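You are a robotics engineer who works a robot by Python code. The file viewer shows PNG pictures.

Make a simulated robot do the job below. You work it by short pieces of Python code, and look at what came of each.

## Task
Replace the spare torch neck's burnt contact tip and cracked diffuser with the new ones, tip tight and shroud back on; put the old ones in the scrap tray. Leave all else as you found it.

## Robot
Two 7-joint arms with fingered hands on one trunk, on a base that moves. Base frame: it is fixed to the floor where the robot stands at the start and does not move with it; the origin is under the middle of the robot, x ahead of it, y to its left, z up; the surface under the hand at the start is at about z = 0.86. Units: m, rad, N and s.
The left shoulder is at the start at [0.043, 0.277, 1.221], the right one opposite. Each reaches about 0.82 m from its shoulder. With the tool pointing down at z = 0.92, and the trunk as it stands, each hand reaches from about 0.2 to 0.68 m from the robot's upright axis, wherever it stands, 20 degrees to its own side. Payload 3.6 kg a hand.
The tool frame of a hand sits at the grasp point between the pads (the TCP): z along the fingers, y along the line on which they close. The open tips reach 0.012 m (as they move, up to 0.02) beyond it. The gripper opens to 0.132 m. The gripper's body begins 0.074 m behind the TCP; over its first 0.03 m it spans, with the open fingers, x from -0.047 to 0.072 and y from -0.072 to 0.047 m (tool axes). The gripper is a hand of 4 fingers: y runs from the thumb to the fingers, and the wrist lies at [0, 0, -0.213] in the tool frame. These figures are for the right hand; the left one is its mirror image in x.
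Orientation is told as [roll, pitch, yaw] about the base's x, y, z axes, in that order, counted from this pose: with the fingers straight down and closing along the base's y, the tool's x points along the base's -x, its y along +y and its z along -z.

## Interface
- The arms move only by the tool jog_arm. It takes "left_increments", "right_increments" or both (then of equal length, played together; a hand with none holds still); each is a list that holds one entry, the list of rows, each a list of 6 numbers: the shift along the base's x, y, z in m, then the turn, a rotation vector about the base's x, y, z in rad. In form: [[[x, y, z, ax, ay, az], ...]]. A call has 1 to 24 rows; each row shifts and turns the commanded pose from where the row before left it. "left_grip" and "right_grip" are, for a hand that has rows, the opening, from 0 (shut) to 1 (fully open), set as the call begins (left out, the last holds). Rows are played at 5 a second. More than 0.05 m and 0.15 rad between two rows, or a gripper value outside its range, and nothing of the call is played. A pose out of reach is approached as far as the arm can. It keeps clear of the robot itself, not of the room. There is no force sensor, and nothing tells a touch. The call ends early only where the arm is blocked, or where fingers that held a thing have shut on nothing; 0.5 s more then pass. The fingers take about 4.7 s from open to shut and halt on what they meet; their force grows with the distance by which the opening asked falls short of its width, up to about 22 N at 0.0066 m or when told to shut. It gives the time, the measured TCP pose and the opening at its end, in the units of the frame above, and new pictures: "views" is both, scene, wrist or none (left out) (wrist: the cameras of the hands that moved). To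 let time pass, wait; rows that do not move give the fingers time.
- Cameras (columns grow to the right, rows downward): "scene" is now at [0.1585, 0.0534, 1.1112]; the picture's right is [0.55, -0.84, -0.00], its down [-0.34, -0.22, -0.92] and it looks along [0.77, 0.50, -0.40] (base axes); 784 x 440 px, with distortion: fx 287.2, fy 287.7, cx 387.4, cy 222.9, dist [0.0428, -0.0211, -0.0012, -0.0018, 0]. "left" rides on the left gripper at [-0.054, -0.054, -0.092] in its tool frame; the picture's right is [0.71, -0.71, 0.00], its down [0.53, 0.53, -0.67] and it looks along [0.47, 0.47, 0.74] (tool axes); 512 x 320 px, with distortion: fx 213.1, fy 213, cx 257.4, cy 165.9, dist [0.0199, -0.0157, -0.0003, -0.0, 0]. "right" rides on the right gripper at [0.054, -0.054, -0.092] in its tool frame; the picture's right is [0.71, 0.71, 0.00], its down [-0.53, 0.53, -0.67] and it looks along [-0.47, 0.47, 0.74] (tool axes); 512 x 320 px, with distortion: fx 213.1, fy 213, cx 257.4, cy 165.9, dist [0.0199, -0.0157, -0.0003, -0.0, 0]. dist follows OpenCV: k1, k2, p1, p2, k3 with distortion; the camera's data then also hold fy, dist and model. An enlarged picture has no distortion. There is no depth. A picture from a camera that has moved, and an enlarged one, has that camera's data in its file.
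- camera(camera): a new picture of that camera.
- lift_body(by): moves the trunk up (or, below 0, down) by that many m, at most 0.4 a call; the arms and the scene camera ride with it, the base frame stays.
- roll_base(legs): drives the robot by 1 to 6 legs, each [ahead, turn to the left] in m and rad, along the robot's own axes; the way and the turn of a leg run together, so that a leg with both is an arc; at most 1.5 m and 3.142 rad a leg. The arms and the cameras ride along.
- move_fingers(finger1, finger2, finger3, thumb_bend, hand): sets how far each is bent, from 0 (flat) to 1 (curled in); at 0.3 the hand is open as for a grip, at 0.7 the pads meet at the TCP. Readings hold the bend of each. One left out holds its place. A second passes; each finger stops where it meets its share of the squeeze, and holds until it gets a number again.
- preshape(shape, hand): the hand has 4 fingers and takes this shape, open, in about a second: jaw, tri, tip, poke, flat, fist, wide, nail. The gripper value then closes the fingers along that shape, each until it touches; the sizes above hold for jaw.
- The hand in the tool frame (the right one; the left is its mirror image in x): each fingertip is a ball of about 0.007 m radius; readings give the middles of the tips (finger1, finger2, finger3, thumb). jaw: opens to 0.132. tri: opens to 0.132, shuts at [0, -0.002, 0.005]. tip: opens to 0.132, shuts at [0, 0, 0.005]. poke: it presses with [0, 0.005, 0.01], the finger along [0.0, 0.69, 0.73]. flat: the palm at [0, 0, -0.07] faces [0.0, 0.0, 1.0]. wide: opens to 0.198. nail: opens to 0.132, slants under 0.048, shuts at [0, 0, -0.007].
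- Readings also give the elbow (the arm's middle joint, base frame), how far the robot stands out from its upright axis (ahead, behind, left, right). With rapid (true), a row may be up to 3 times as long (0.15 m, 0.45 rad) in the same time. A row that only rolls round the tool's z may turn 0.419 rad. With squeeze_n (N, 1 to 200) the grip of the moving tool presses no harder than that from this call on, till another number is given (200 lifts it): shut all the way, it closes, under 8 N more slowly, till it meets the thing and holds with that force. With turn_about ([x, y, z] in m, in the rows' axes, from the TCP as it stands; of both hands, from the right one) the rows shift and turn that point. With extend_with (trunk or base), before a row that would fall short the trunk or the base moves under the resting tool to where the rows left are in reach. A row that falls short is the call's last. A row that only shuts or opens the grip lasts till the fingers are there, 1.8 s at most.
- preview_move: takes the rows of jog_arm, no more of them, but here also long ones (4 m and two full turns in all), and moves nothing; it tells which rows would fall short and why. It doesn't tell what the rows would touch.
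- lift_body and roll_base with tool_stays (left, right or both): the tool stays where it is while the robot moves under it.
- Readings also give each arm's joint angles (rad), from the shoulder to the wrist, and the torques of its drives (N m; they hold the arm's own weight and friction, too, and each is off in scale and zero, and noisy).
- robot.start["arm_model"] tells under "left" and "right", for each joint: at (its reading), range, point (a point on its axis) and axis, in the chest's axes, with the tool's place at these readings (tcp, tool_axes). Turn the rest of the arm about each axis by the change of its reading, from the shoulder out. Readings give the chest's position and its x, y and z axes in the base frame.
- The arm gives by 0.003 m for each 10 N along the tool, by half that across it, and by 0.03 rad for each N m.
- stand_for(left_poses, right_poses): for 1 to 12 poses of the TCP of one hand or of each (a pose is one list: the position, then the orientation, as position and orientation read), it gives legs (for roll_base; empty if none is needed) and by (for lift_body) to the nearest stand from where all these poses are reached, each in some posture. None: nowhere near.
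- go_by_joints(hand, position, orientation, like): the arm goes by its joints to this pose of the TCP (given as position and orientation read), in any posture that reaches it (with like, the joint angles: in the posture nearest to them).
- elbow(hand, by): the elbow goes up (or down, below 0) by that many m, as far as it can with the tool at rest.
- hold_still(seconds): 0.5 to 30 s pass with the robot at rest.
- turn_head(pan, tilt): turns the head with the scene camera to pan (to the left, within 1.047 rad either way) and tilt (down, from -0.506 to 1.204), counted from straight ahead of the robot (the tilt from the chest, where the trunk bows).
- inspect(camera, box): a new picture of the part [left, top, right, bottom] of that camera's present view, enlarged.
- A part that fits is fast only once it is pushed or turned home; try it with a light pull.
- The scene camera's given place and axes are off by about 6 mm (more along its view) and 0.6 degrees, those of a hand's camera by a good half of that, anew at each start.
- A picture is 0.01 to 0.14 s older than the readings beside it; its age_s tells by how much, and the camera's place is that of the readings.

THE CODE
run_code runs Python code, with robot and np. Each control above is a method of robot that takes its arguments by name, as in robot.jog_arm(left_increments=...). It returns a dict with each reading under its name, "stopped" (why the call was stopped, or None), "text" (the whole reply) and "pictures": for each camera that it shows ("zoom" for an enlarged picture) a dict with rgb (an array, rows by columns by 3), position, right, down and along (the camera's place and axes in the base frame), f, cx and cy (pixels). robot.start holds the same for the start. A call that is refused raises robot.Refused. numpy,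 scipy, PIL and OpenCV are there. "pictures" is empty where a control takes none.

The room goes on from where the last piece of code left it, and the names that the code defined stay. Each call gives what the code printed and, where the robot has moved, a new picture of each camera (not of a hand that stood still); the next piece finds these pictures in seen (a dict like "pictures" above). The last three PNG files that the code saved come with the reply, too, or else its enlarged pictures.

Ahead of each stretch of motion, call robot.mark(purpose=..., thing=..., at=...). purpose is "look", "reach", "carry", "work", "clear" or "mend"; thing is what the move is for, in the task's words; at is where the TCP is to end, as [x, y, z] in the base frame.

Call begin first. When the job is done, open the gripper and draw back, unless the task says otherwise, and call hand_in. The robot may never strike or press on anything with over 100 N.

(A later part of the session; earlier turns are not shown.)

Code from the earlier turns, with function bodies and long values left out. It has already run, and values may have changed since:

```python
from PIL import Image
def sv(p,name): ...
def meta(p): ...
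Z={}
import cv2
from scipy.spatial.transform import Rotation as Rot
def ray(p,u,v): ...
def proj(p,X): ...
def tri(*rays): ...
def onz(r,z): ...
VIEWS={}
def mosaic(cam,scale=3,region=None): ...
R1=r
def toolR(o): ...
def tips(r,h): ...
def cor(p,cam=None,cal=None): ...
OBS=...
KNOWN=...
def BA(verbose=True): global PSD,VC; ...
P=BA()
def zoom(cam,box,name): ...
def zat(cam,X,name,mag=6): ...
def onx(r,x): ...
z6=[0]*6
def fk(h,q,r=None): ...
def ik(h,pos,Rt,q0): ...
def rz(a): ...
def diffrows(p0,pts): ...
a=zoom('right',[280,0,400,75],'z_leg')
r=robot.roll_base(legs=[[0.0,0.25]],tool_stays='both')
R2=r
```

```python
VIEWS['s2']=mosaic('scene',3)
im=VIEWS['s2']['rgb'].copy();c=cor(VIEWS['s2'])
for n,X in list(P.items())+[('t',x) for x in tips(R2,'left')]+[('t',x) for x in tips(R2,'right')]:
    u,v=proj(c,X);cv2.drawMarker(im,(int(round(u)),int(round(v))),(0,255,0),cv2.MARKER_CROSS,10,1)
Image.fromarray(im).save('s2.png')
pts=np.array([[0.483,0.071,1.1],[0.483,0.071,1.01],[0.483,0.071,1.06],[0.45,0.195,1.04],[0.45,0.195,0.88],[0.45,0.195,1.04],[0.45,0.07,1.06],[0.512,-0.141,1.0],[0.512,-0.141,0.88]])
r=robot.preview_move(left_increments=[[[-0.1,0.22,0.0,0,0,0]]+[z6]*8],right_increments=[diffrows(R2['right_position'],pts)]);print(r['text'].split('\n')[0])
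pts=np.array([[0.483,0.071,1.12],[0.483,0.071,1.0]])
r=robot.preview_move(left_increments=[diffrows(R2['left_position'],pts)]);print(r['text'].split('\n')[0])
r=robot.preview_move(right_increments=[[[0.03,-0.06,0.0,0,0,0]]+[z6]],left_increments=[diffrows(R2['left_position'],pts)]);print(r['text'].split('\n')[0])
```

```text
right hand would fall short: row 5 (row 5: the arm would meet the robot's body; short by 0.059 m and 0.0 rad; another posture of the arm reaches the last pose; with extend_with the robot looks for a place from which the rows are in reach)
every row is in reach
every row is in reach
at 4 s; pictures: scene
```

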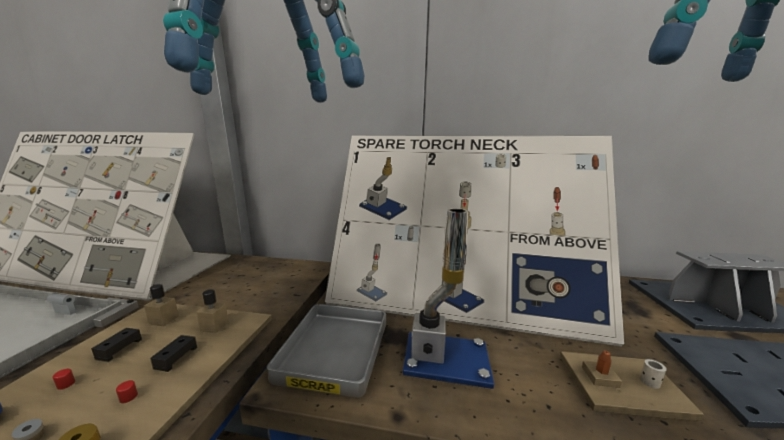

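View /workdir/runs/start0/s2.png

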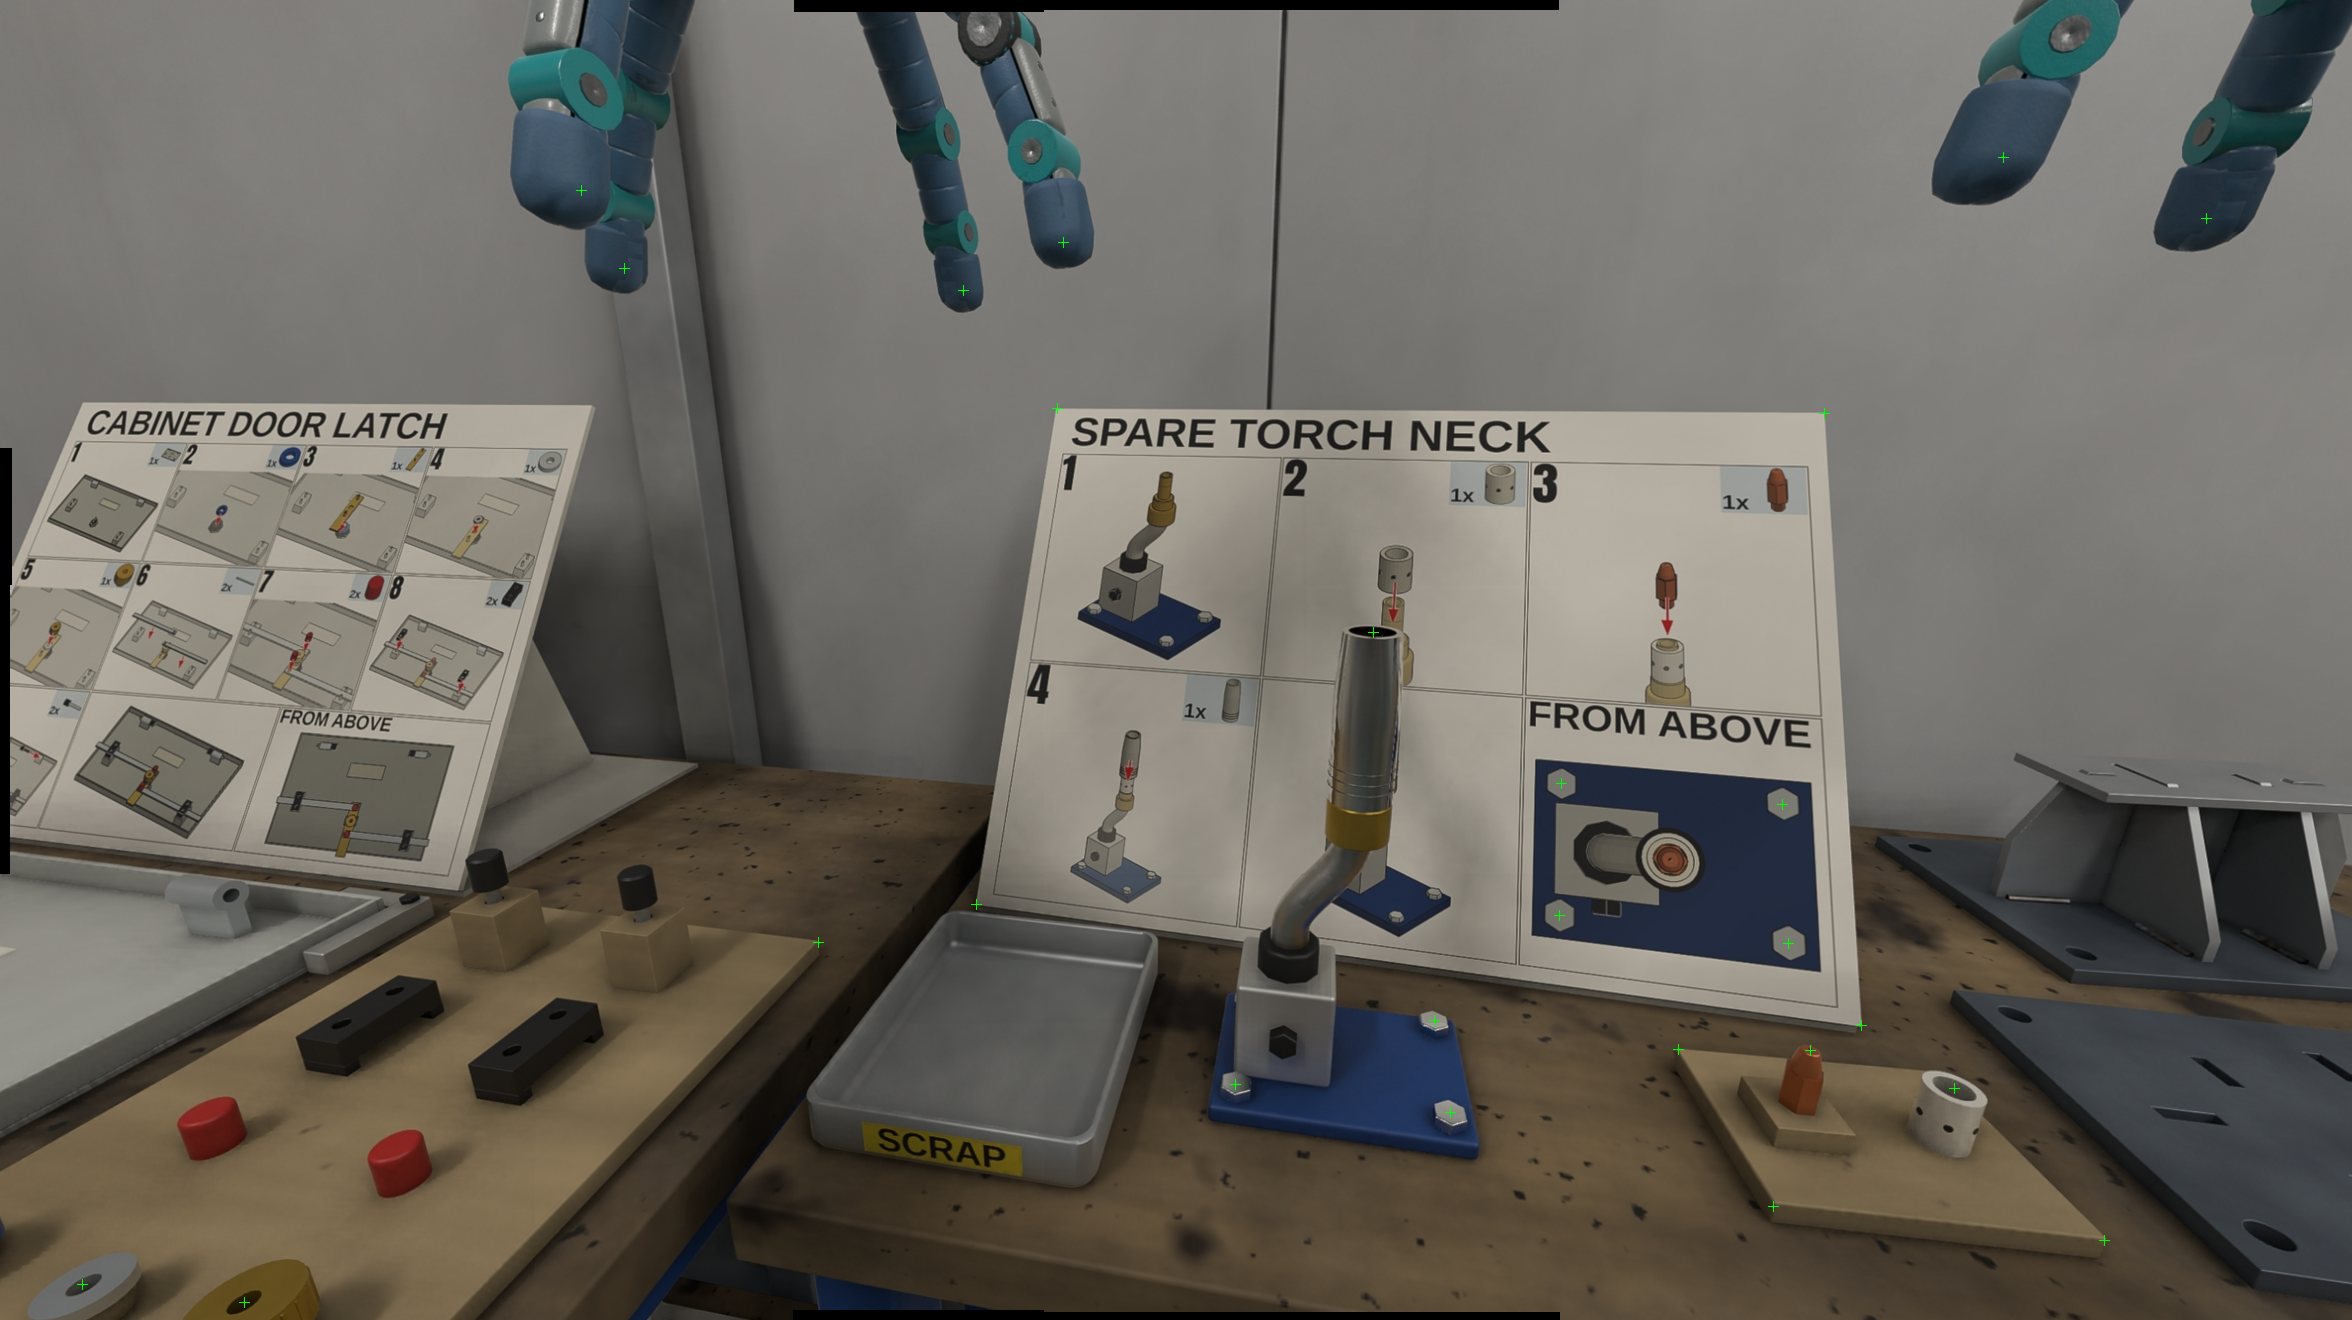

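```python
from scipy.interpolate import PchipInterpolator
LAST=R2; LOG=[]
def yawR(y,tilt=(0,0)): return Rot.from_rotvec([tilt[0],tilt[1],0])*Rot.from_rotvec([0,0,y])
# state of a hand: x,y,z,yaw,tiltx,tilty
def meas(h,r=None,near=None):
    r=r or LAST; Rm=Rot.from_euler('xyz',r[h+'_orientation']); zc=Rm.apply([0,0,1])
    ax=np.cross([0,0,1],zc); s=np.linalg.norm(ax); t=ax/s*np.arcsin(s) if s>1e-9 else np.zeros(3)
    y=(Rot.from_rotvec(t).inv()*Rm).as_rotvec()[2]
    if near is None and h in CMD: near=CMD[h][3]
    if near is not None: y+=2*np.pi*np.round((near-y)/(2*np.pi))
    return np.r_[r[h+'_position'],y,t[:2]]
CMD={}
CMD={h:meas(h) for h in('left','right')}
def torows(S):
    return [list(map(float,np.r_[b[:3]-a[:3],(yawR(b[3],b[4:])*yawR(a[3],a[4:]).inv()).as_rotvec()])) for a,b in zip(S[:-1],S[1:])]
def path(s0,wps,n):
    W=np.array([s0]+[np.r_[w,np.zeros(6-len(w))] for w in wps])
    d=np.maximum(np.linalg.norm(np.diff(W[:,:3],axis=0),axis=1)/0.05,np.linalg.norm(np.diff(W[:,3:],axis=0),axis=1)/0.15)+1e-9
    s=np.r_[0,np.cumsum(d)];s/=s[-1]
    v=np.minimum(1,np.minimum(np.arange(n)+0.6,n-np.arange(n)-0.5)/min(2.5,n/3+0.01));u=np.r_[0,np.cumsum(v)];u/=u[-1]
    return PchipInterpolator(s,W)(u)
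def show(h,r=None):
    r=r or LAST
    print('t',r['t'],'stopped',r['stopped'],h,'meas',meas(h,r),'err',meas(h,r)-CMD[h],'w',r[h+'_grip_width'],'bend',r[h+'_bend'])
    print('   tips',r[h+'_fingertips'],'\n   q',r[h+'_joint angles'],'tau',r[h+'_joint torques'],'chest',r['chest position'])
def play(S,grip=None,preview=False,quiet=False,**kw):
    global LAST
    args={h+'_increments':[torows(s)] for h,s in S.items()}
    if preview:
        for h in S:
            rows=np.array(args[h+'_increments'][0]);print(h,'max step',np.linalg.norm(rows[:,:3],axis=1).max(),np.linalg.norm(rows[:,3:],axis=1).max())
        print(robot.preview_move(**args)['text'].split('\n')[0]);return
    for h,g in (grip or {}).items(): args[h+'_grip']=float(g)
    r=robot.jog_arm(**args,**kw);LAST=r;LOG.append(r)
    for h,s in S.items():
        CMD[h]=np.array(s[-1])
        if not quiet or r['stopped']: show(h)
    if r['stopped']: print(r['text'])
    return r
def go(h,wps,n,grip=None,**kw):
    return play({h:path(CMD[h],wps,n)},None if grip is None else {h:grip},**kw)
NX,NY=0.4826,0.0709
YL=-0.685
go('left',[[0.475,0.085,1.115,YL*0.9],[NX,NY,1.072,YL]],10,preview=True)
robot.mark(purpose='reach',thing='shroud',at=[NX,NY,1.012])
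go('left',[[0.475,0.085,1.115,YL*0.9],[NX,NY,1.072,YL]],12,grip=0.38)
R3=LAST
VIEWS['l3']=mosaic('left',3);sv(VIEWS['l3'],'l3.png')
a=zat('scene',[NX,NY,1.06],'z1',3)
```

```text
left max step 0.03103067303360723 0.12026037038111749
every row is in reach
t 7.8 stopped None left meas [ 0.4812  0.0706  1.0728 -0.684   0.0027  0.0017] err [-0.0014 -0.0003  0.0008  0.001   0.0027  0.0017] w 0.05 bend [0.55, 0.55, 0.55, 0.55]
   tips [[-0.0315, 0.0001, 0.0046], [0.0004, 0.0316, 0.0049], [0.0312, 0.0005, 0.0052], [0.0003, -0.0324, 0.006]] 
   q [1.745, 0.253, -1.278, 1.079, -1.442, 1.625, -1.328] tau [15.03, 5.15, 4.57, -0.86, 0.15, 0.07, 0.14] chest [0.007, -0.0129, 1.2043]
at 8 s; pictures: scene, left, l3.png, z1.png
```

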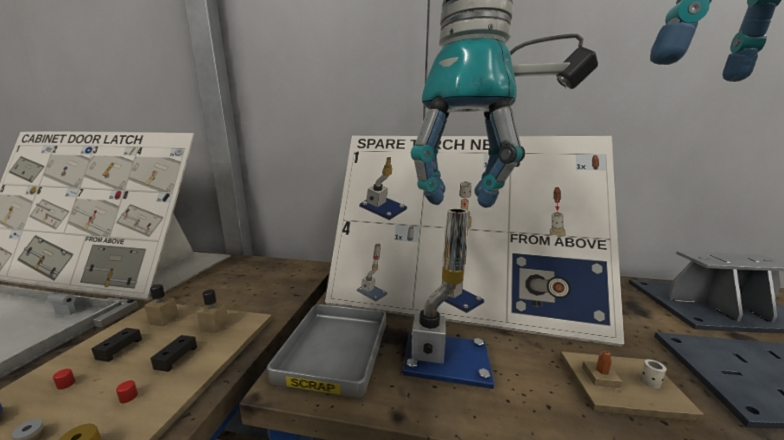

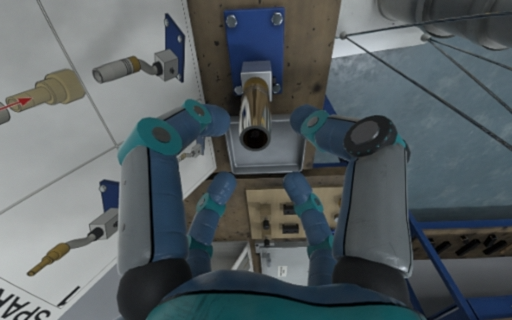

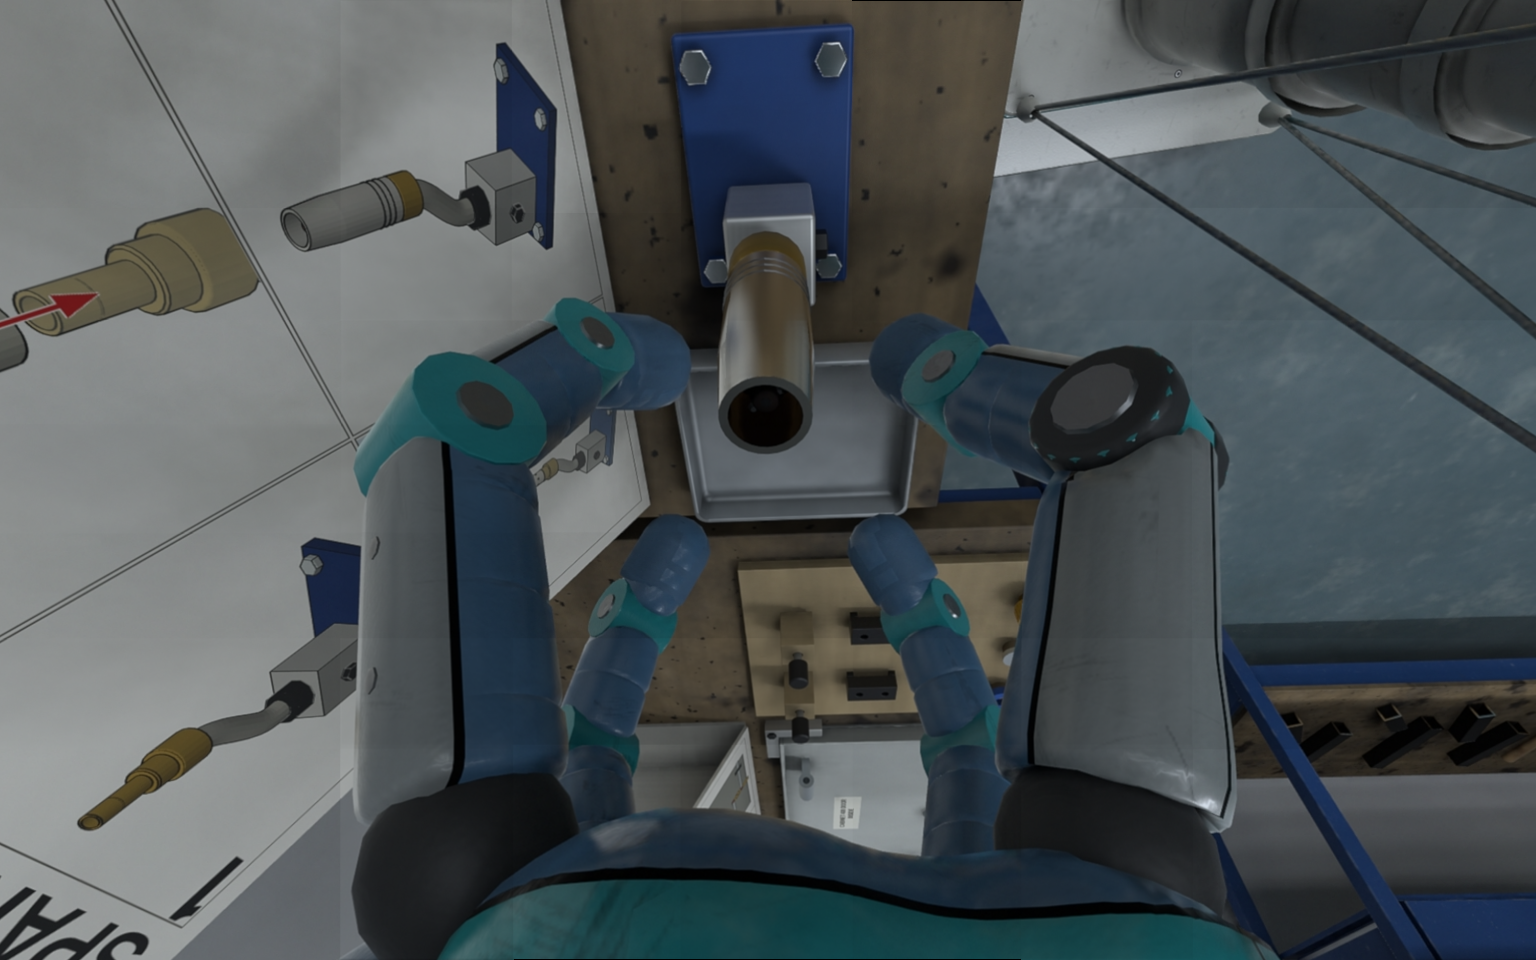

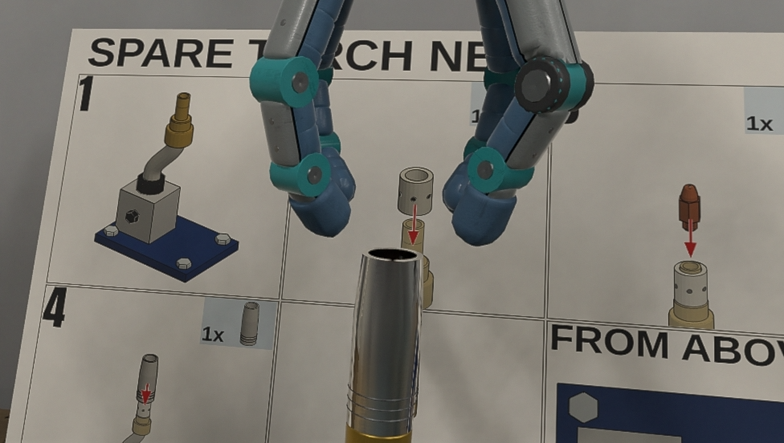

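```python
def nomtips(r,h,rad):
    sx=1 if h=='right' else -1
    T=np.array([[sx*rad,0,.005],[0,rad,.005],[-sx*rad,0,.005],[0,-rad,.005]])
    return np.array(r[h+'_position'])+T@toolR(r[h+'_orientation']).T
for n,uv in dict(shroud=(765.5,415),b1=(831,59),b2=(694,68),b3=(831,266),cBL=(649,503),lb1=(738,562)).items(): OBS[n]['l3']=uv
for n,uv in dict(shroud=(1372.5,632),b1=(1450,1112),b2=(1434,1019),b3=(1236,1083),cBL=(976,904),lb1=(819,942),tip=(1811,1051),dif=(1954,1088),h1=(1561,783),h2=(1783,804),h3=(1559,915),h4=(1789,943),cTL=(1057,408),cTR=(1824,413),cBR=(1862,1025)).items(): OBS[n]['s2']=uv
T=nomtips(R3,'left',0.032)
print([proj(cor(VIEWS['l3']),x) for x in T])
KNOWN+= [('l3',T[0],(644,361),5),('l3',T[1],(675,547),4),('l3',T[2],(882,547),4),('l3',T[3],(915,361),5)]
T=nomtips(robot.start,'right',0.073);print([proj(cor(VIEWS['r0']),x) for x in T])
KNOWN+= [('r0',T[1],(971,621),4),('r0',T[2],(570,621),4)]
T=nomtips(robot.start,'left',0.073);print([proj(cor(VIEWS['l0']),x) for x in T])
KNOWN+= [('l0',T[1],(573,630),4),('l0',T[2],(983,630),4)]
VIEWS['z3']=Z['z1'];T=nomtips(R3,'left',0.032);print([proj(cor(VIEWS['z3']),x) for x in T])
KNOWN+= [('z3',T[2],(325,211),3),('z3',T[3],(478,220),3)]
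OBS['shroud']['z3']=(392,254.5)
P=BA()
for n in ['shroud','b1','tip','dif','bd1']: print(n,P[n],PSD[n],[np.round(proj(VC[v],P[n])-uv,1).tolist() for v,uv in OBS[n].items()])
for v,X,uv,s in KNOWN: print(v,proj(VC[v],X)-uv)
```

```text
[array([634.683 , 364.2896]), array([664.5615, 548.1612]), array([872.6586, 548.3592]), array([900.577 , 364.4726])]
[array([1111.5985,  188.3438]), array([967.0305, 619.6433]), array([562.3708, 620.0508]), array([411.1493, 186.4363])]
[array([409.9966, 179.1423]), array([564.9259, 625.6536]), array([978.8101, 626.1503]), array([1137.8926,  181.7021])]
[array([461.2134, 191.4375]), array([333.4377, 185.5604]), array([324.9262, 207.4556]), array([472.4518, 215.0412])]
rms 0.5514539457922869
scene [-0.0061  0.0005  0.0141 -0.0022  0.0042 -0.0066] [0.0007 0.0009 0.0005 0.0024 0.0023 0.0013]
right [ 0.0009 -0.0027 -0.005  -0.0004  0.0038 -0.0005] [0.0009 0.0011 0.0011 0.0029 0.0022 0.002 ]
left [-0.0016 -0.001  -0.0027 -0.0011 -0.0003 -0.0016] [0.0007 0.0006 0.001  0.0023 0.0037 0.0032]
shroud [0.4837 0.0714 1.0484] [0.0005 0.0005 0.0005] [[-0.9, 0.3], [0.0, -0.6], [0.9, -0.0], [-0.1, -0.7], [0.1, -0.4], [0.4, -0.1]]
b1 [0.4642 0.0281 0.8722] [0.0009 0.0005 0.0009] [[-0.5, -1.0], [0.7, 0.8], [0.5, 0.3], [0.1, -0.3], [0.2, -0.1]]
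tip [ 0.504  -0.0927  0.9019] [0.0013 0.0007 0.0011] [[0.4, 0.9], [-0.3, 0.0], [-0.1, 0.0], [-0.5, -0.8]]
dif [ 0.5141 -0.1416  0.8912] [0.0014 0.0009 0.0013] [[0.5, 0.4], [0.1, 1.4], [0.1, 0.0]]
bd1 [ 0.4627 -0.0759  0.8675] [0.0012 0.0007 0.0012] [[0.8, -0.3], [-0.8, -0.3], [1.1, -0.3]]
s1 [0.4524 2.8498]
s1 [-4.9349  7.0975]
s1 [-2.389   8.0049]
s1 [13.0428 -2.4486]
s1 [3.148  1.8327]
s1 [5.1122 2.1693]
s0 [ 0.0183 -2.5299]
s0 [ 2.0027 -0.5874]
s0 [-2.8561 -0.8167]
l3 [3.81   6.3974]
l3 [-0.4787  1.1327]
l3 [-1.9228  1.4519]
l3 [-5.2716  6.7118]
r0 [-1.0458 -1.9026]
r0 [-2.8052 -1.7224]
l0 [ 1.4195 -4.7662]
l0 [ 0.8743 -4.0221]
z3 [ 1.3732 -1.7519]
z3 [-3.8015 -3.0721]
at 8 s; pictures: none, as the robot has not moved
```

```python
NX,NY=0.4837,0.0714
robot.mark(purpose='reach',thing='shroud',at=[NX,NY,1.013])
go('left',[[NX+0.0012,NY+0.0003,1.06,YL,-0.002,-0.001],[NX+0.0012,NY+0.0003,1.0125,YL,-0.002,-0.001]],6,grip=0.27)
R4=LAST
a=zat('scene',[NX,NY,1.01],'z1',4);b=zat('left',[NX,NY,1.015],'z2',3)
```

```text
t 9.3 stopped None left meas [ 0.4848  0.0724  1.0137 -0.682  -0.0036  0.0003] err [-0.0001  0.0007  0.0012  0.003  -0.0016  0.0013] w 0.0357 bend [0.6, 0.6, 0.6, 0.6]
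   tips [[-0.0245, -0.0004, 0.0052], [-0.0003, 0.0242, 0.0052], [0.0245, 0.0006, 0.005], [-0.0002, -0.0237, 0.005]] 
   q [1.651, 0.236, -1.33, 1.096, -1.501, 1.532, -1.326] tau [14.65, 3.84, 4.69, -0.79, 0.08, -0.04, 0.02] chest [0.007, -0.0129, 1.2043]
at 9 s; pictures: scene, left, z1.png, z2.png
```

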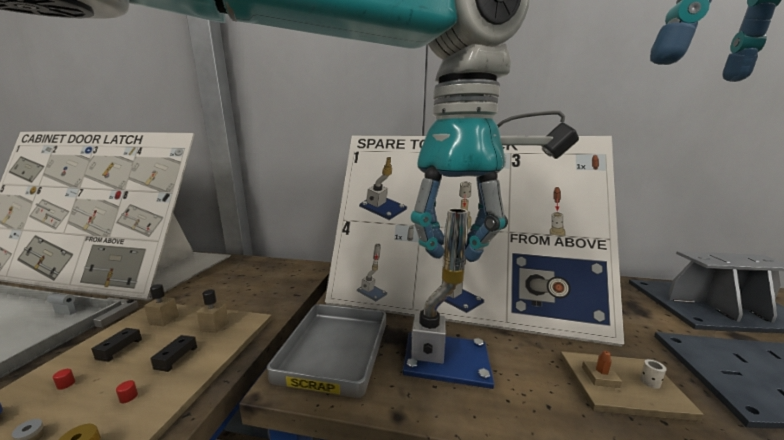

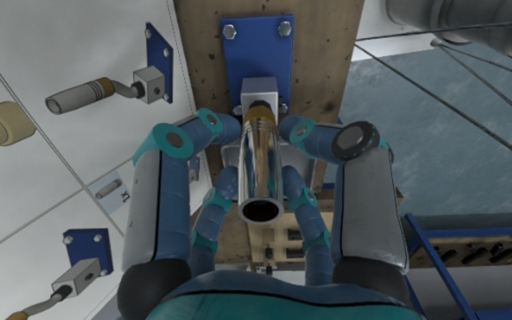

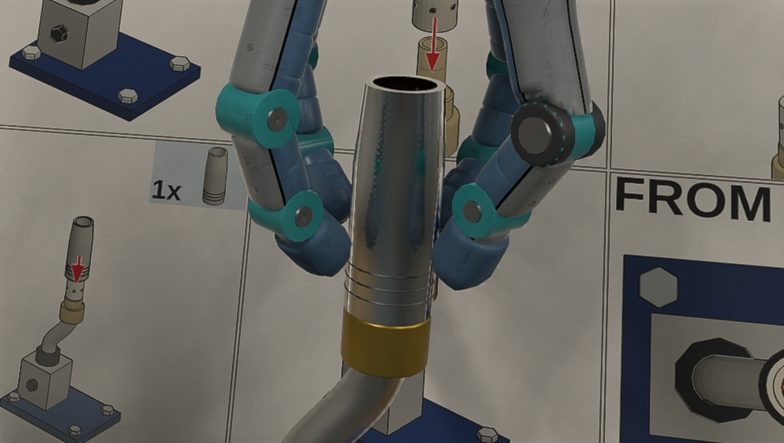

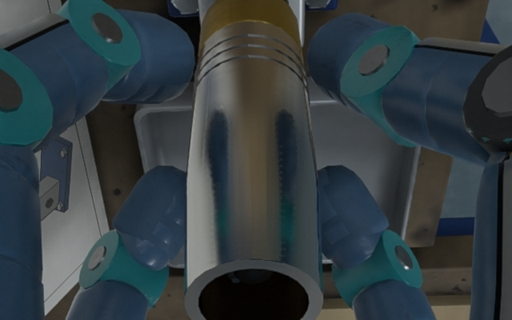

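```python
def hold(h,n,grip=None,**kw): return play({h:np.array([CMD[h]]*(n+1))},None if grip is None else {h:grip},**kw)
hold('left',1,grip=0)
R5=LAST
a=zat('scene',[NX,NY,1.01],'sh_on_s',4);b=zat('left',[NX,NY,1.025],'sh_on_l',2.2)
def camintool(r,h,p):
    Rt=toolR(r[h+'_orientation']);return Rt.T@(p['position']-r[h+'_position']),Rt.T@p['along'],Rt.T@p['right']
print(camintool(robot.start,'left',VIEWS['l0']));print(camintool(R3,'left',VIEWS['l3']));print(camintool(R4,'left',Z['z2']));print(camintool(R5,'left',Z['sh_on_l']))
```

```text
t 11.0 stopped None left meas [ 0.4841  0.0713  1.0143 -0.682  -0.0051  0.0016] err [-0.0008 -0.0004  0.0018  0.003  -0.0031  0.0026] w 0.0187 bend [0.65, 0.65, 0.65, 0.65]
   tips [[-0.0158, -0.0002, 0.0039], [-0.0008, 0.0145, 0.0039], [0.0152, -0.0003, 0.0031], [0.0001, -0.015, 0.0052]] 
   q [1.651, 0.234, -1.33, 1.096, -1.499, 1.531, -1.325] tau [15.45, 5.02, 4.9, -1.37, -0.3, 0.02, 0.05] chest [0.0069, -0.013, 1.2043]
(array([-0.0553, -0.0542, -0.0922]), array([0.4739, 0.4692, 0.7452]), array([ 0.7051, -0.7091, -0.002 ]))
(array([-0.0542, -0.0551, -0.0907]), array([0.4719, 0.4732, 0.7438]), array([ 0.7076, -0.7066,  0.0005]))
(array([-0.0554, -0.0561, -0.0915]), array([0.473 , 0.4719, 0.744 ]), array([ 0.7084, -0.7059, -0.0027]))
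(array([-0.0553, -0.0554, -0.0907]), array([0.4735, 0.4719, 0.7437]), array([ 0.7081, -0.7061, -0.0028]))
at 11 s; pictures: scene, left, sh_on_s.png, sh_on_l.png
```

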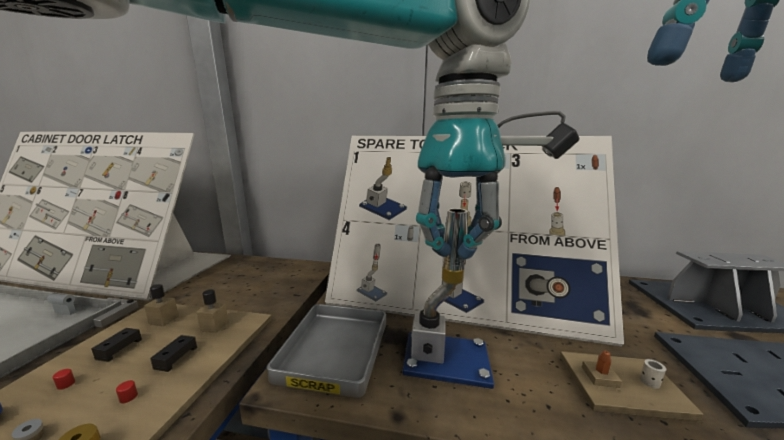

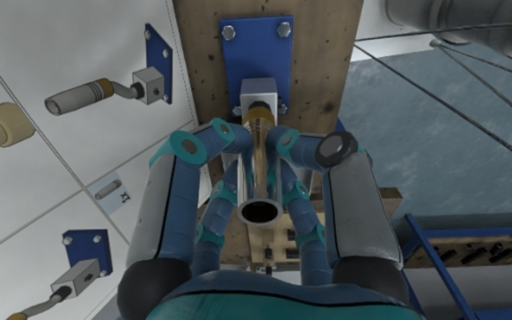

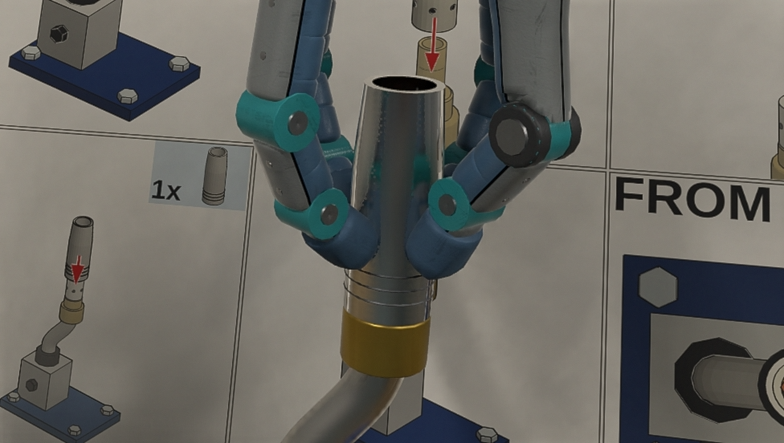

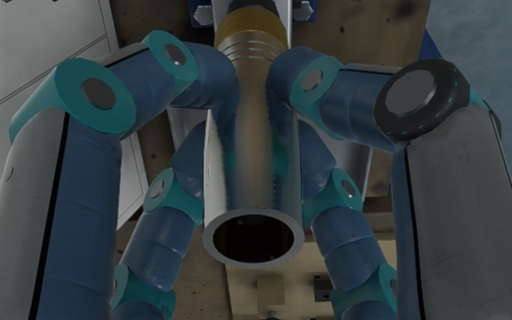

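```python
SH_CMD=CMD['left'].copy()
def up(h,dz,dyaw=0,dx=0,dy=0): return CMD[h]+np.array([dx,dy,dz,dyaw,0,0])
robot.mark(purpose='work',thing='shroud',at=[NX,NY,1.032])
go('left',[up('left',0.018)],7)
a=zat('scene',[NX,NY,1.01],'z1',4);b=zat('left',[NX,NY,1.043],'z2',2.2)
```

```text
t 12.8 stopped None left meas [ 0.4835  0.0728  1.033  -0.682  -0.0049 -0.0012] err [-0.0014  0.0011  0.0025  0.003  -0.0029 -0.0002] w 0.0193 bend [0.65, 0.65, 0.66, 0.65]
   tips [[-0.0158, -0.0002, 0.0039], [-0.0008, 0.0145, 0.0039], [0.0152, -0.0003, 0.0031], [0.0001, -0.015, 0.0052]] 
   q [1.679, 0.25, -1.312, 1.103, -1.48, 1.559, -1.321] tau [14.97, 4.96, 4.88, -0.69, 0.1, 0.03, 0.12] chest [0.007, -0.0128, 1.2043]
at 13 s; pictures: scene, left, z1.png, z2.png
```

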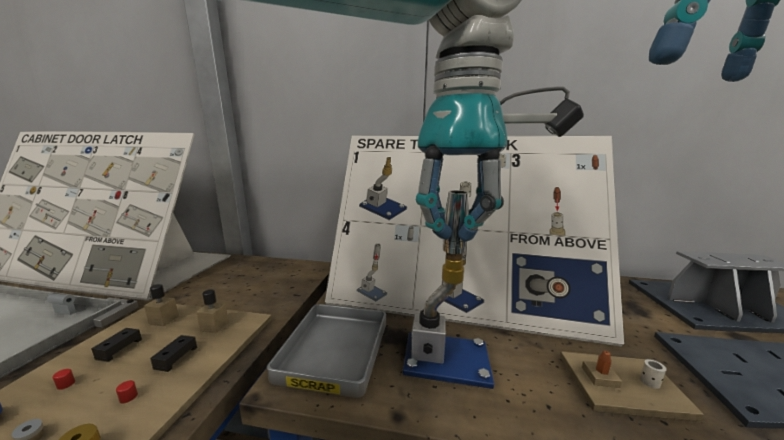

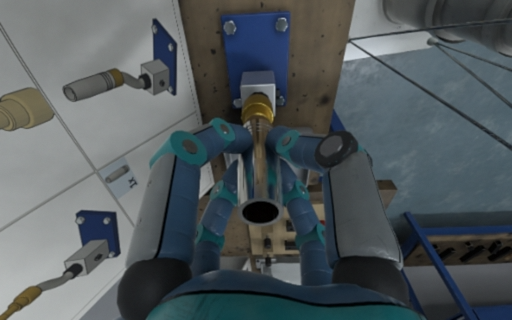

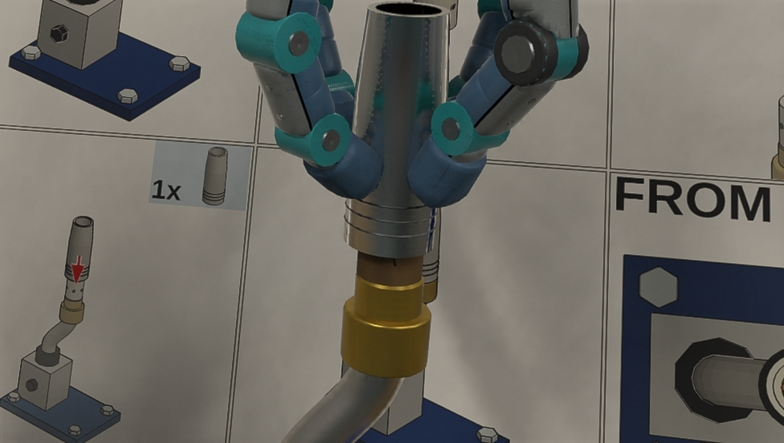

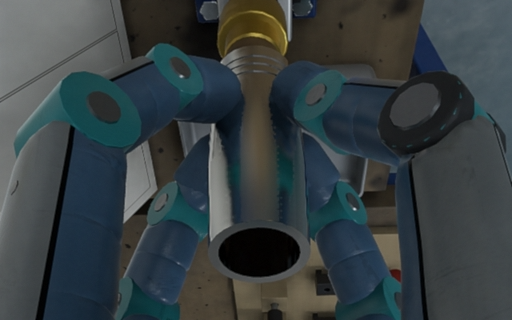

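```python
PARK=[0.33,0.41,1.11,YL,-0.002,-0.001]
robot.mark(purpose='carry',thing='shroud',at=PARK[:3])
c=CMD['left']
S1=np.array([c+[0,0,dz,0,0,0] for dz in (0,0.004,0.011,0.02,0.03,0.041,0.053)])
from scipy.special import comb
def bez(pts,u):
    pts=np.array(pts);n=len(pts)-1;u=np.array(u)[:,None]
    return sum(comb(n,i)*u**i*(1-u)**(n-i)*pts[i] for i in range(n+1))
e=S1[-1];PARK=np.array(PARK)
S2=bez([e,e+[0,0,0.04,0,0,0],e+[-0.02,0.04,0.035,0,0,0],PARK,PARK],np.linspace(0,1,16)[1:])
S=np.vstack([S1,S2])
play({'left':S},preview=True)
play({'left':S})
a=zat('scene',[NX,NY,1.01],'bare_s',4.5);b=zat('right',[NX,NY,1.02],'bare_r',8);c=zat('scene',[NX,NY,1.025],'bare_s2',8)
```

```text
left max step 0.04148332753853119 1.1102341418789472e-16
every row is in reach
t 17.6 stopped None left meas [ 0.3273  0.41    1.111  -0.684   0.0011  0.003 ] err [-0.0027  0.      0.001   0.001   0.0031  0.004 ] w 0.0193 bend [0.65, 0.66, 0.66, 0.65]
   tips [[-0.0158, -0.0002, 0.0039], [-0.0008, 0.0145, 0.0039], [0.0152, -0.0003, 0.0031], [0.0001, -0.015, 0.0052]] 
   q [1.452, 1.379, -1.121, 1.909, -1.316, 1.681, -1.632] tau [10.84, 2.89, 5.4, -1.86, 0.05, 0.09, 0.13] chest [0.0055, -0.0148, 1.2024]
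at 18 s; pictures: scene, left, bare_s.png, bare_r.png, bare_s2.png
```

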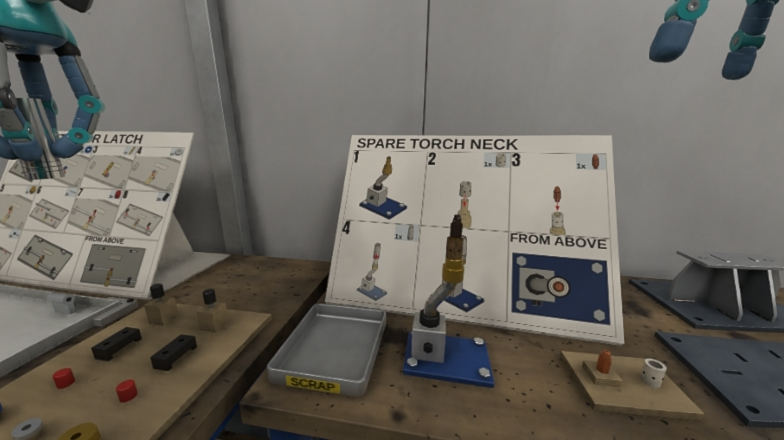

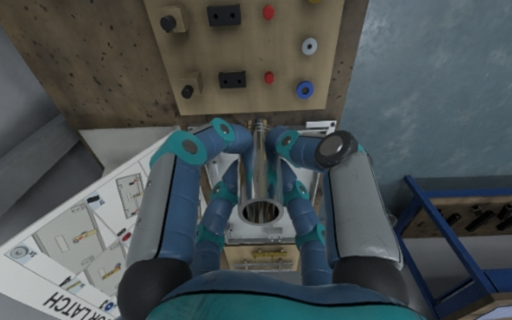

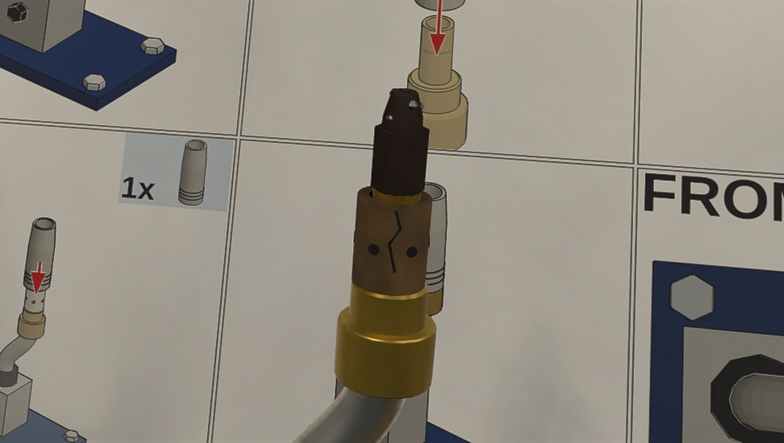

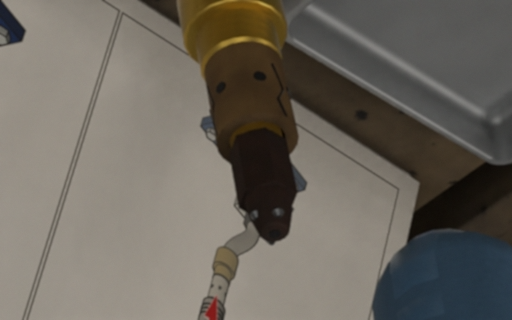

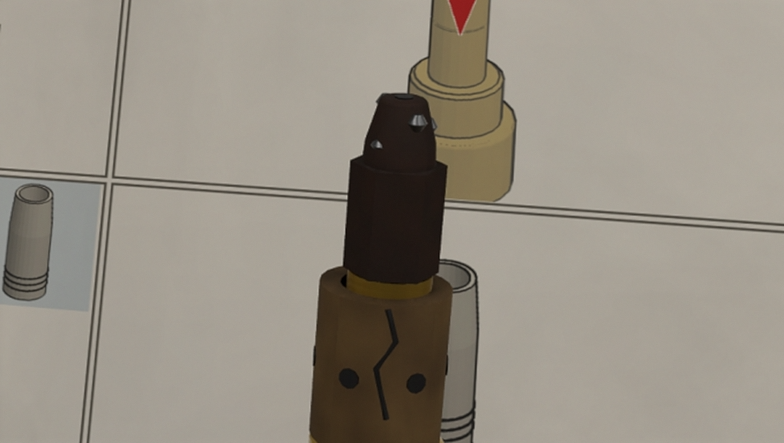

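```python
def bright(p,name,g=0.5,crop=None,s=1):
    im=(255*(p['rgb']/255.)**g).astype(np.uint8)
    if crop: im=im[crop[1]:crop[3],crop[0]:crop[2]]
    Image.fromarray(cv2.resize(im,None,fx=s,fy=s,interpolation=cv2.INTER_CUBIC)).save(name)
def onaxis(p,u,v,xy=None,front=0):
    xy=np.array(xy if xy is not None else [NX,NY]);o,d=ray(p,u,v);n=np.r_[xy-o[:2],0];n/=np.linalg.norm(n)
    return o+d*((np.r_[xy,0]-o)@n-front)/(d@n)
for nm,uv,f in [('top',(403,97),0),('hextopL',(351,160),0),('hextopR',(447,166),0),('hexbotL',(343,268),0),('hexbotR',(438,273),0),('hexbot front',(392,283),0.005),('postL',(347,280),0),('postR',(432,285),0),('difL',(320,277),0),('difR',(453,288),0)]: print(nm,onaxis(c,*uv,front=f))
for nm,uv,f in [('difbotL',(352,285),0),('difbotR',(426,291),0),('seatL',(350,288),0),('seatR',(428,294),0),('colL',(337,316),0),('colR',(436,325),0)]: print(nm,onaxis(a,*uv,front=f))
ims=[zat('scene',[NX,NY,1.025],'tmp',8)['rgb'].astype(float) for i in range(2)]
im=np.mean(ims,0)[70:320,290:500];im=np.clip((im-12)*6,0,255).astype(np.uint8);Image.fromarray(cv2.resize(im,None,fx=3,fy=3,interpolation=cv2.INTER_CUBIC)).save('a.png')
im=Z['bare_r']['rgb'].astype(float)[100:260,190:340];im=np.clip((im-12)*5,0,255).astype(np.uint8);Image.fromarray(cv2.resize(im,None,fx=4,fy=4,interpolation=cv2.INTER_CUBIC)).save('b.png')
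print(camintool(robot.start,'right',VIEWS['r0']));print(camintool(LAST,'right',Z['bare_r']));show('right')
```

```text
top [0.4837 0.0714 1.0427]
hextopL [0.4832 0.0775 1.0335]
hextopR [0.4842 0.0651 1.0337]
hexbotL [0.4832 0.0775 1.0183]
hexbotR [0.4842 0.0651 1.0187]
hexbot front [0.4788 0.0706 1.0184]
postL [0.4833 0.0769 1.0166]
postR [0.4842 0.0657 1.0169]
difL [0.483  0.0805 1.0167]
difR [0.4844 0.063  1.0168]
difbotL [0.483  0.0802 0.9925]
difbotR [0.4844 0.0626 0.9929]
seatL [0.4829 0.0807 0.9917]
seatR [0.4845 0.0621 0.9922]
colL [0.4827 0.0834 0.9838]
colR [0.4847 0.0596 0.9843]
(array([ 0.053 , -0.0543, -0.094 ]), array([-0.4724,  0.4741,  0.743 ]), array([ 0.7077,  0.7065, -0.0009]))
(array([ 0.0551, -0.0547, -0.0925]), array([-0.4728,  0.4711,  0.7448]), array([ 0.7052,  0.709 , -0.0006]))
t 17.6 stopped None right meas [ 0.4024 -0.1137  1.1732  0.001  -0.005   0.001 ] err [0.0016 0.0006 0.0007 0.     0.     0.    ] w 0.132 bend [0.3, 0.3, 0.3, 0.3]
   tips [[0.0716, 0.0, 0.005], [0.0004, 0.0713, 0.0048], [-0.0717, 0.0002, 0.0054], [0.0, -0.0735, 0.005]] 
   q [1.524, 1.014, -0.834, 2.019, 1.929, -1.92, 0.101] tau [12.76, 3.91, 4.82, -1.11, 0.12, 0.11, 0.03] chest [0.0055, -0.0148, 1.2024]
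at 18 s; pictures: tmp.png, a.png, b.png
```

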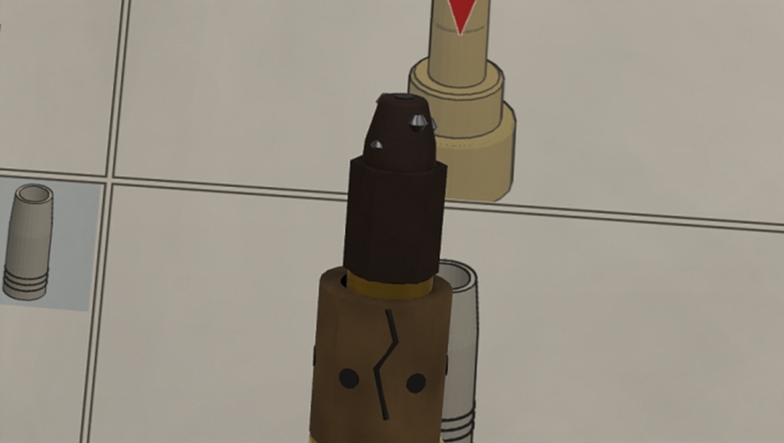

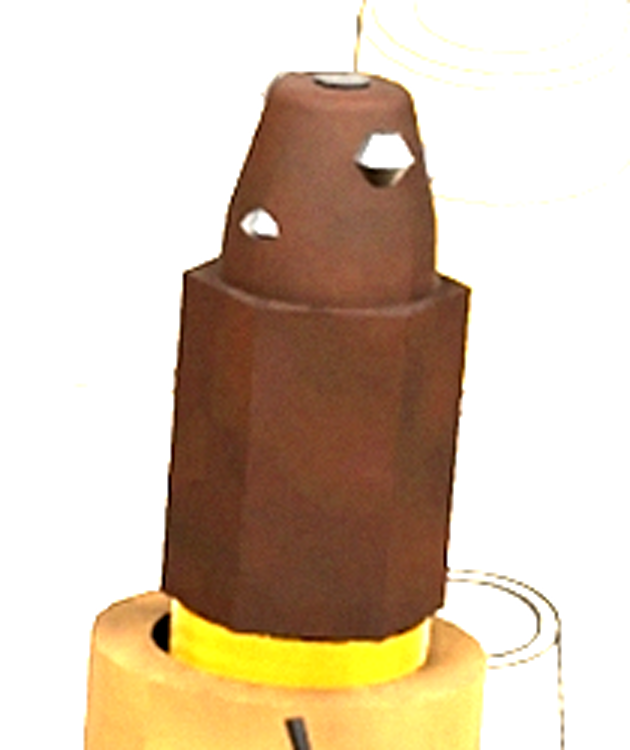

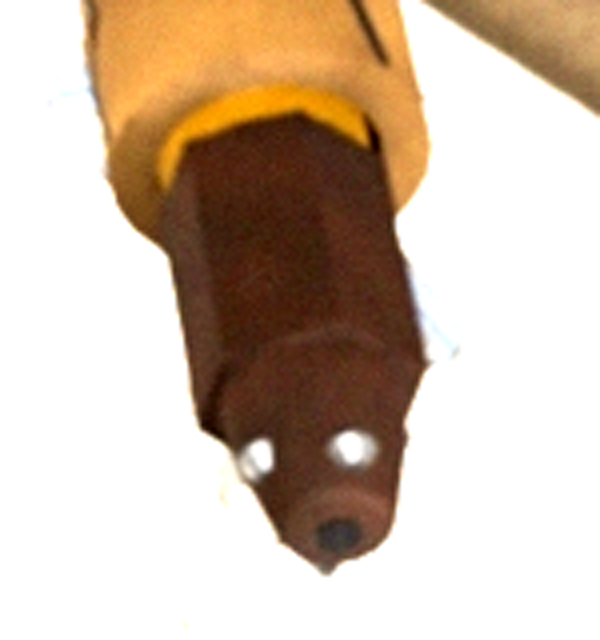

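```python
YA=0.085-np.pi
robot.mark(purpose='reach',thing='burnt contact tip',at=[NX,NY,1.032])
def prof(n,a=2.5):
    v=np.minimum(1,np.minimum(np.arange(n)+0.7,n-np.arange(n)-0.4)/a);u=np.r_[0,np.cumsum(v)];return u/u[-1]
def curve(h,ctrl,end,n,a=2.5,ar=None):
    """position on a Bezier curve, turn evenly on the way"""
    s0=CMD[h];end=np.r_[end,np.zeros(6-len(end))]
    uu=np.linspace(0,1,400);B=bez([s0[:3]]+[np.array(c) for c in ctrl]+[end[:3]],uu);L=np.r_[0,np.cumsum(np.linalg.norm(np.diff(B,axis=0),axis=1))]
    pos=np.array([np.interp(prof(n,a)*L[-1],L,B[:,k]) for k in range(3)]).T
    return np.c_[pos,s0[3:]+prof(n,ar or a)[:,None]*(end[3:]-s0[3:])]
S=curve('right',[[0.44,-0.03,1.16],[NX,NY,1.13]],[NX,NY,1.062,YA],24,a=4,ar=2.5)
play({'right':S},preview=True)
```

```text
right max step 0.01224433953474374 0.13999997245199794
every row is in reach
at 18 s; pictures: scene
```

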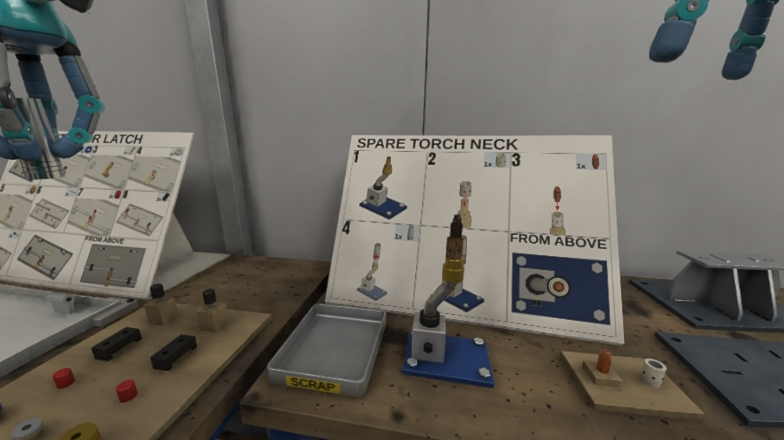

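```python
play({'right':S},{'right':0.19})
R6=LAST
VIEWS['r6']=mosaic('right',3);sv(VIEWS['r6'],'r6.png')
print(camintool(R6,'right',VIEWS['r6']))
a=zat('scene',[NX,NY,1.04],'z1',4)
for n in ['b1','b2','b3','tip','dif','bd1','bd2','bd3','cBR','h3','h4']: print(n,proj(cor(VIEWS['r6']),P[n]))
print(proj(cor(VIEWS['r6']),[NX,NY,1.0427]))
```

```text
t 23.6 stopped None right meas [ 0.4835  0.0724  1.0659 -3.055  -0.0031  0.0007] err [-0.0002  0.001   0.0039  0.0016 -0.0031  0.0007] w 0.0247 bend [0.63, 0.63, 0.63, 0.63]
   tips [[0.0186, -0.0005, 0.005], [0.0, 0.019, 0.0048], [-0.0193, -0.001, 0.0052], [-0.0001, -0.0185, 0.0057]] 
   q [1.824, 0.504, -1.532, 1.333, 1.902, -1.438, 2.887] tau [16.23, 5.97, 5.25, -1.66, 0.14, 0.1, 0.0] chest [0.0059, -0.014, 1.2045]
(array([ 0.0525, -0.0532, -0.0919]), array([-0.4738,  0.4744,  0.742 ]), array([0.7079, 0.7064, 0.0002]))
b1 [797.7314 284.1022]
b2 [882.0087 195.193 ]
b3 [653.5884 160.484 ]
tip [1010.612   438.1136]
dif [1062.1336  471.6147]
bd1 [911.0328 420.4906]
bd2 [1024.808   324.1519]
bd3 [1022.1668  501.6414]
cBR [1172.8468  377.8115]
h3 [1112.1315  201.1414]
h4 [1209.0103  352.8598]
[770.9697 413.2705]
at 24 s; pictures: scene, right, r6.png, z1.png
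```

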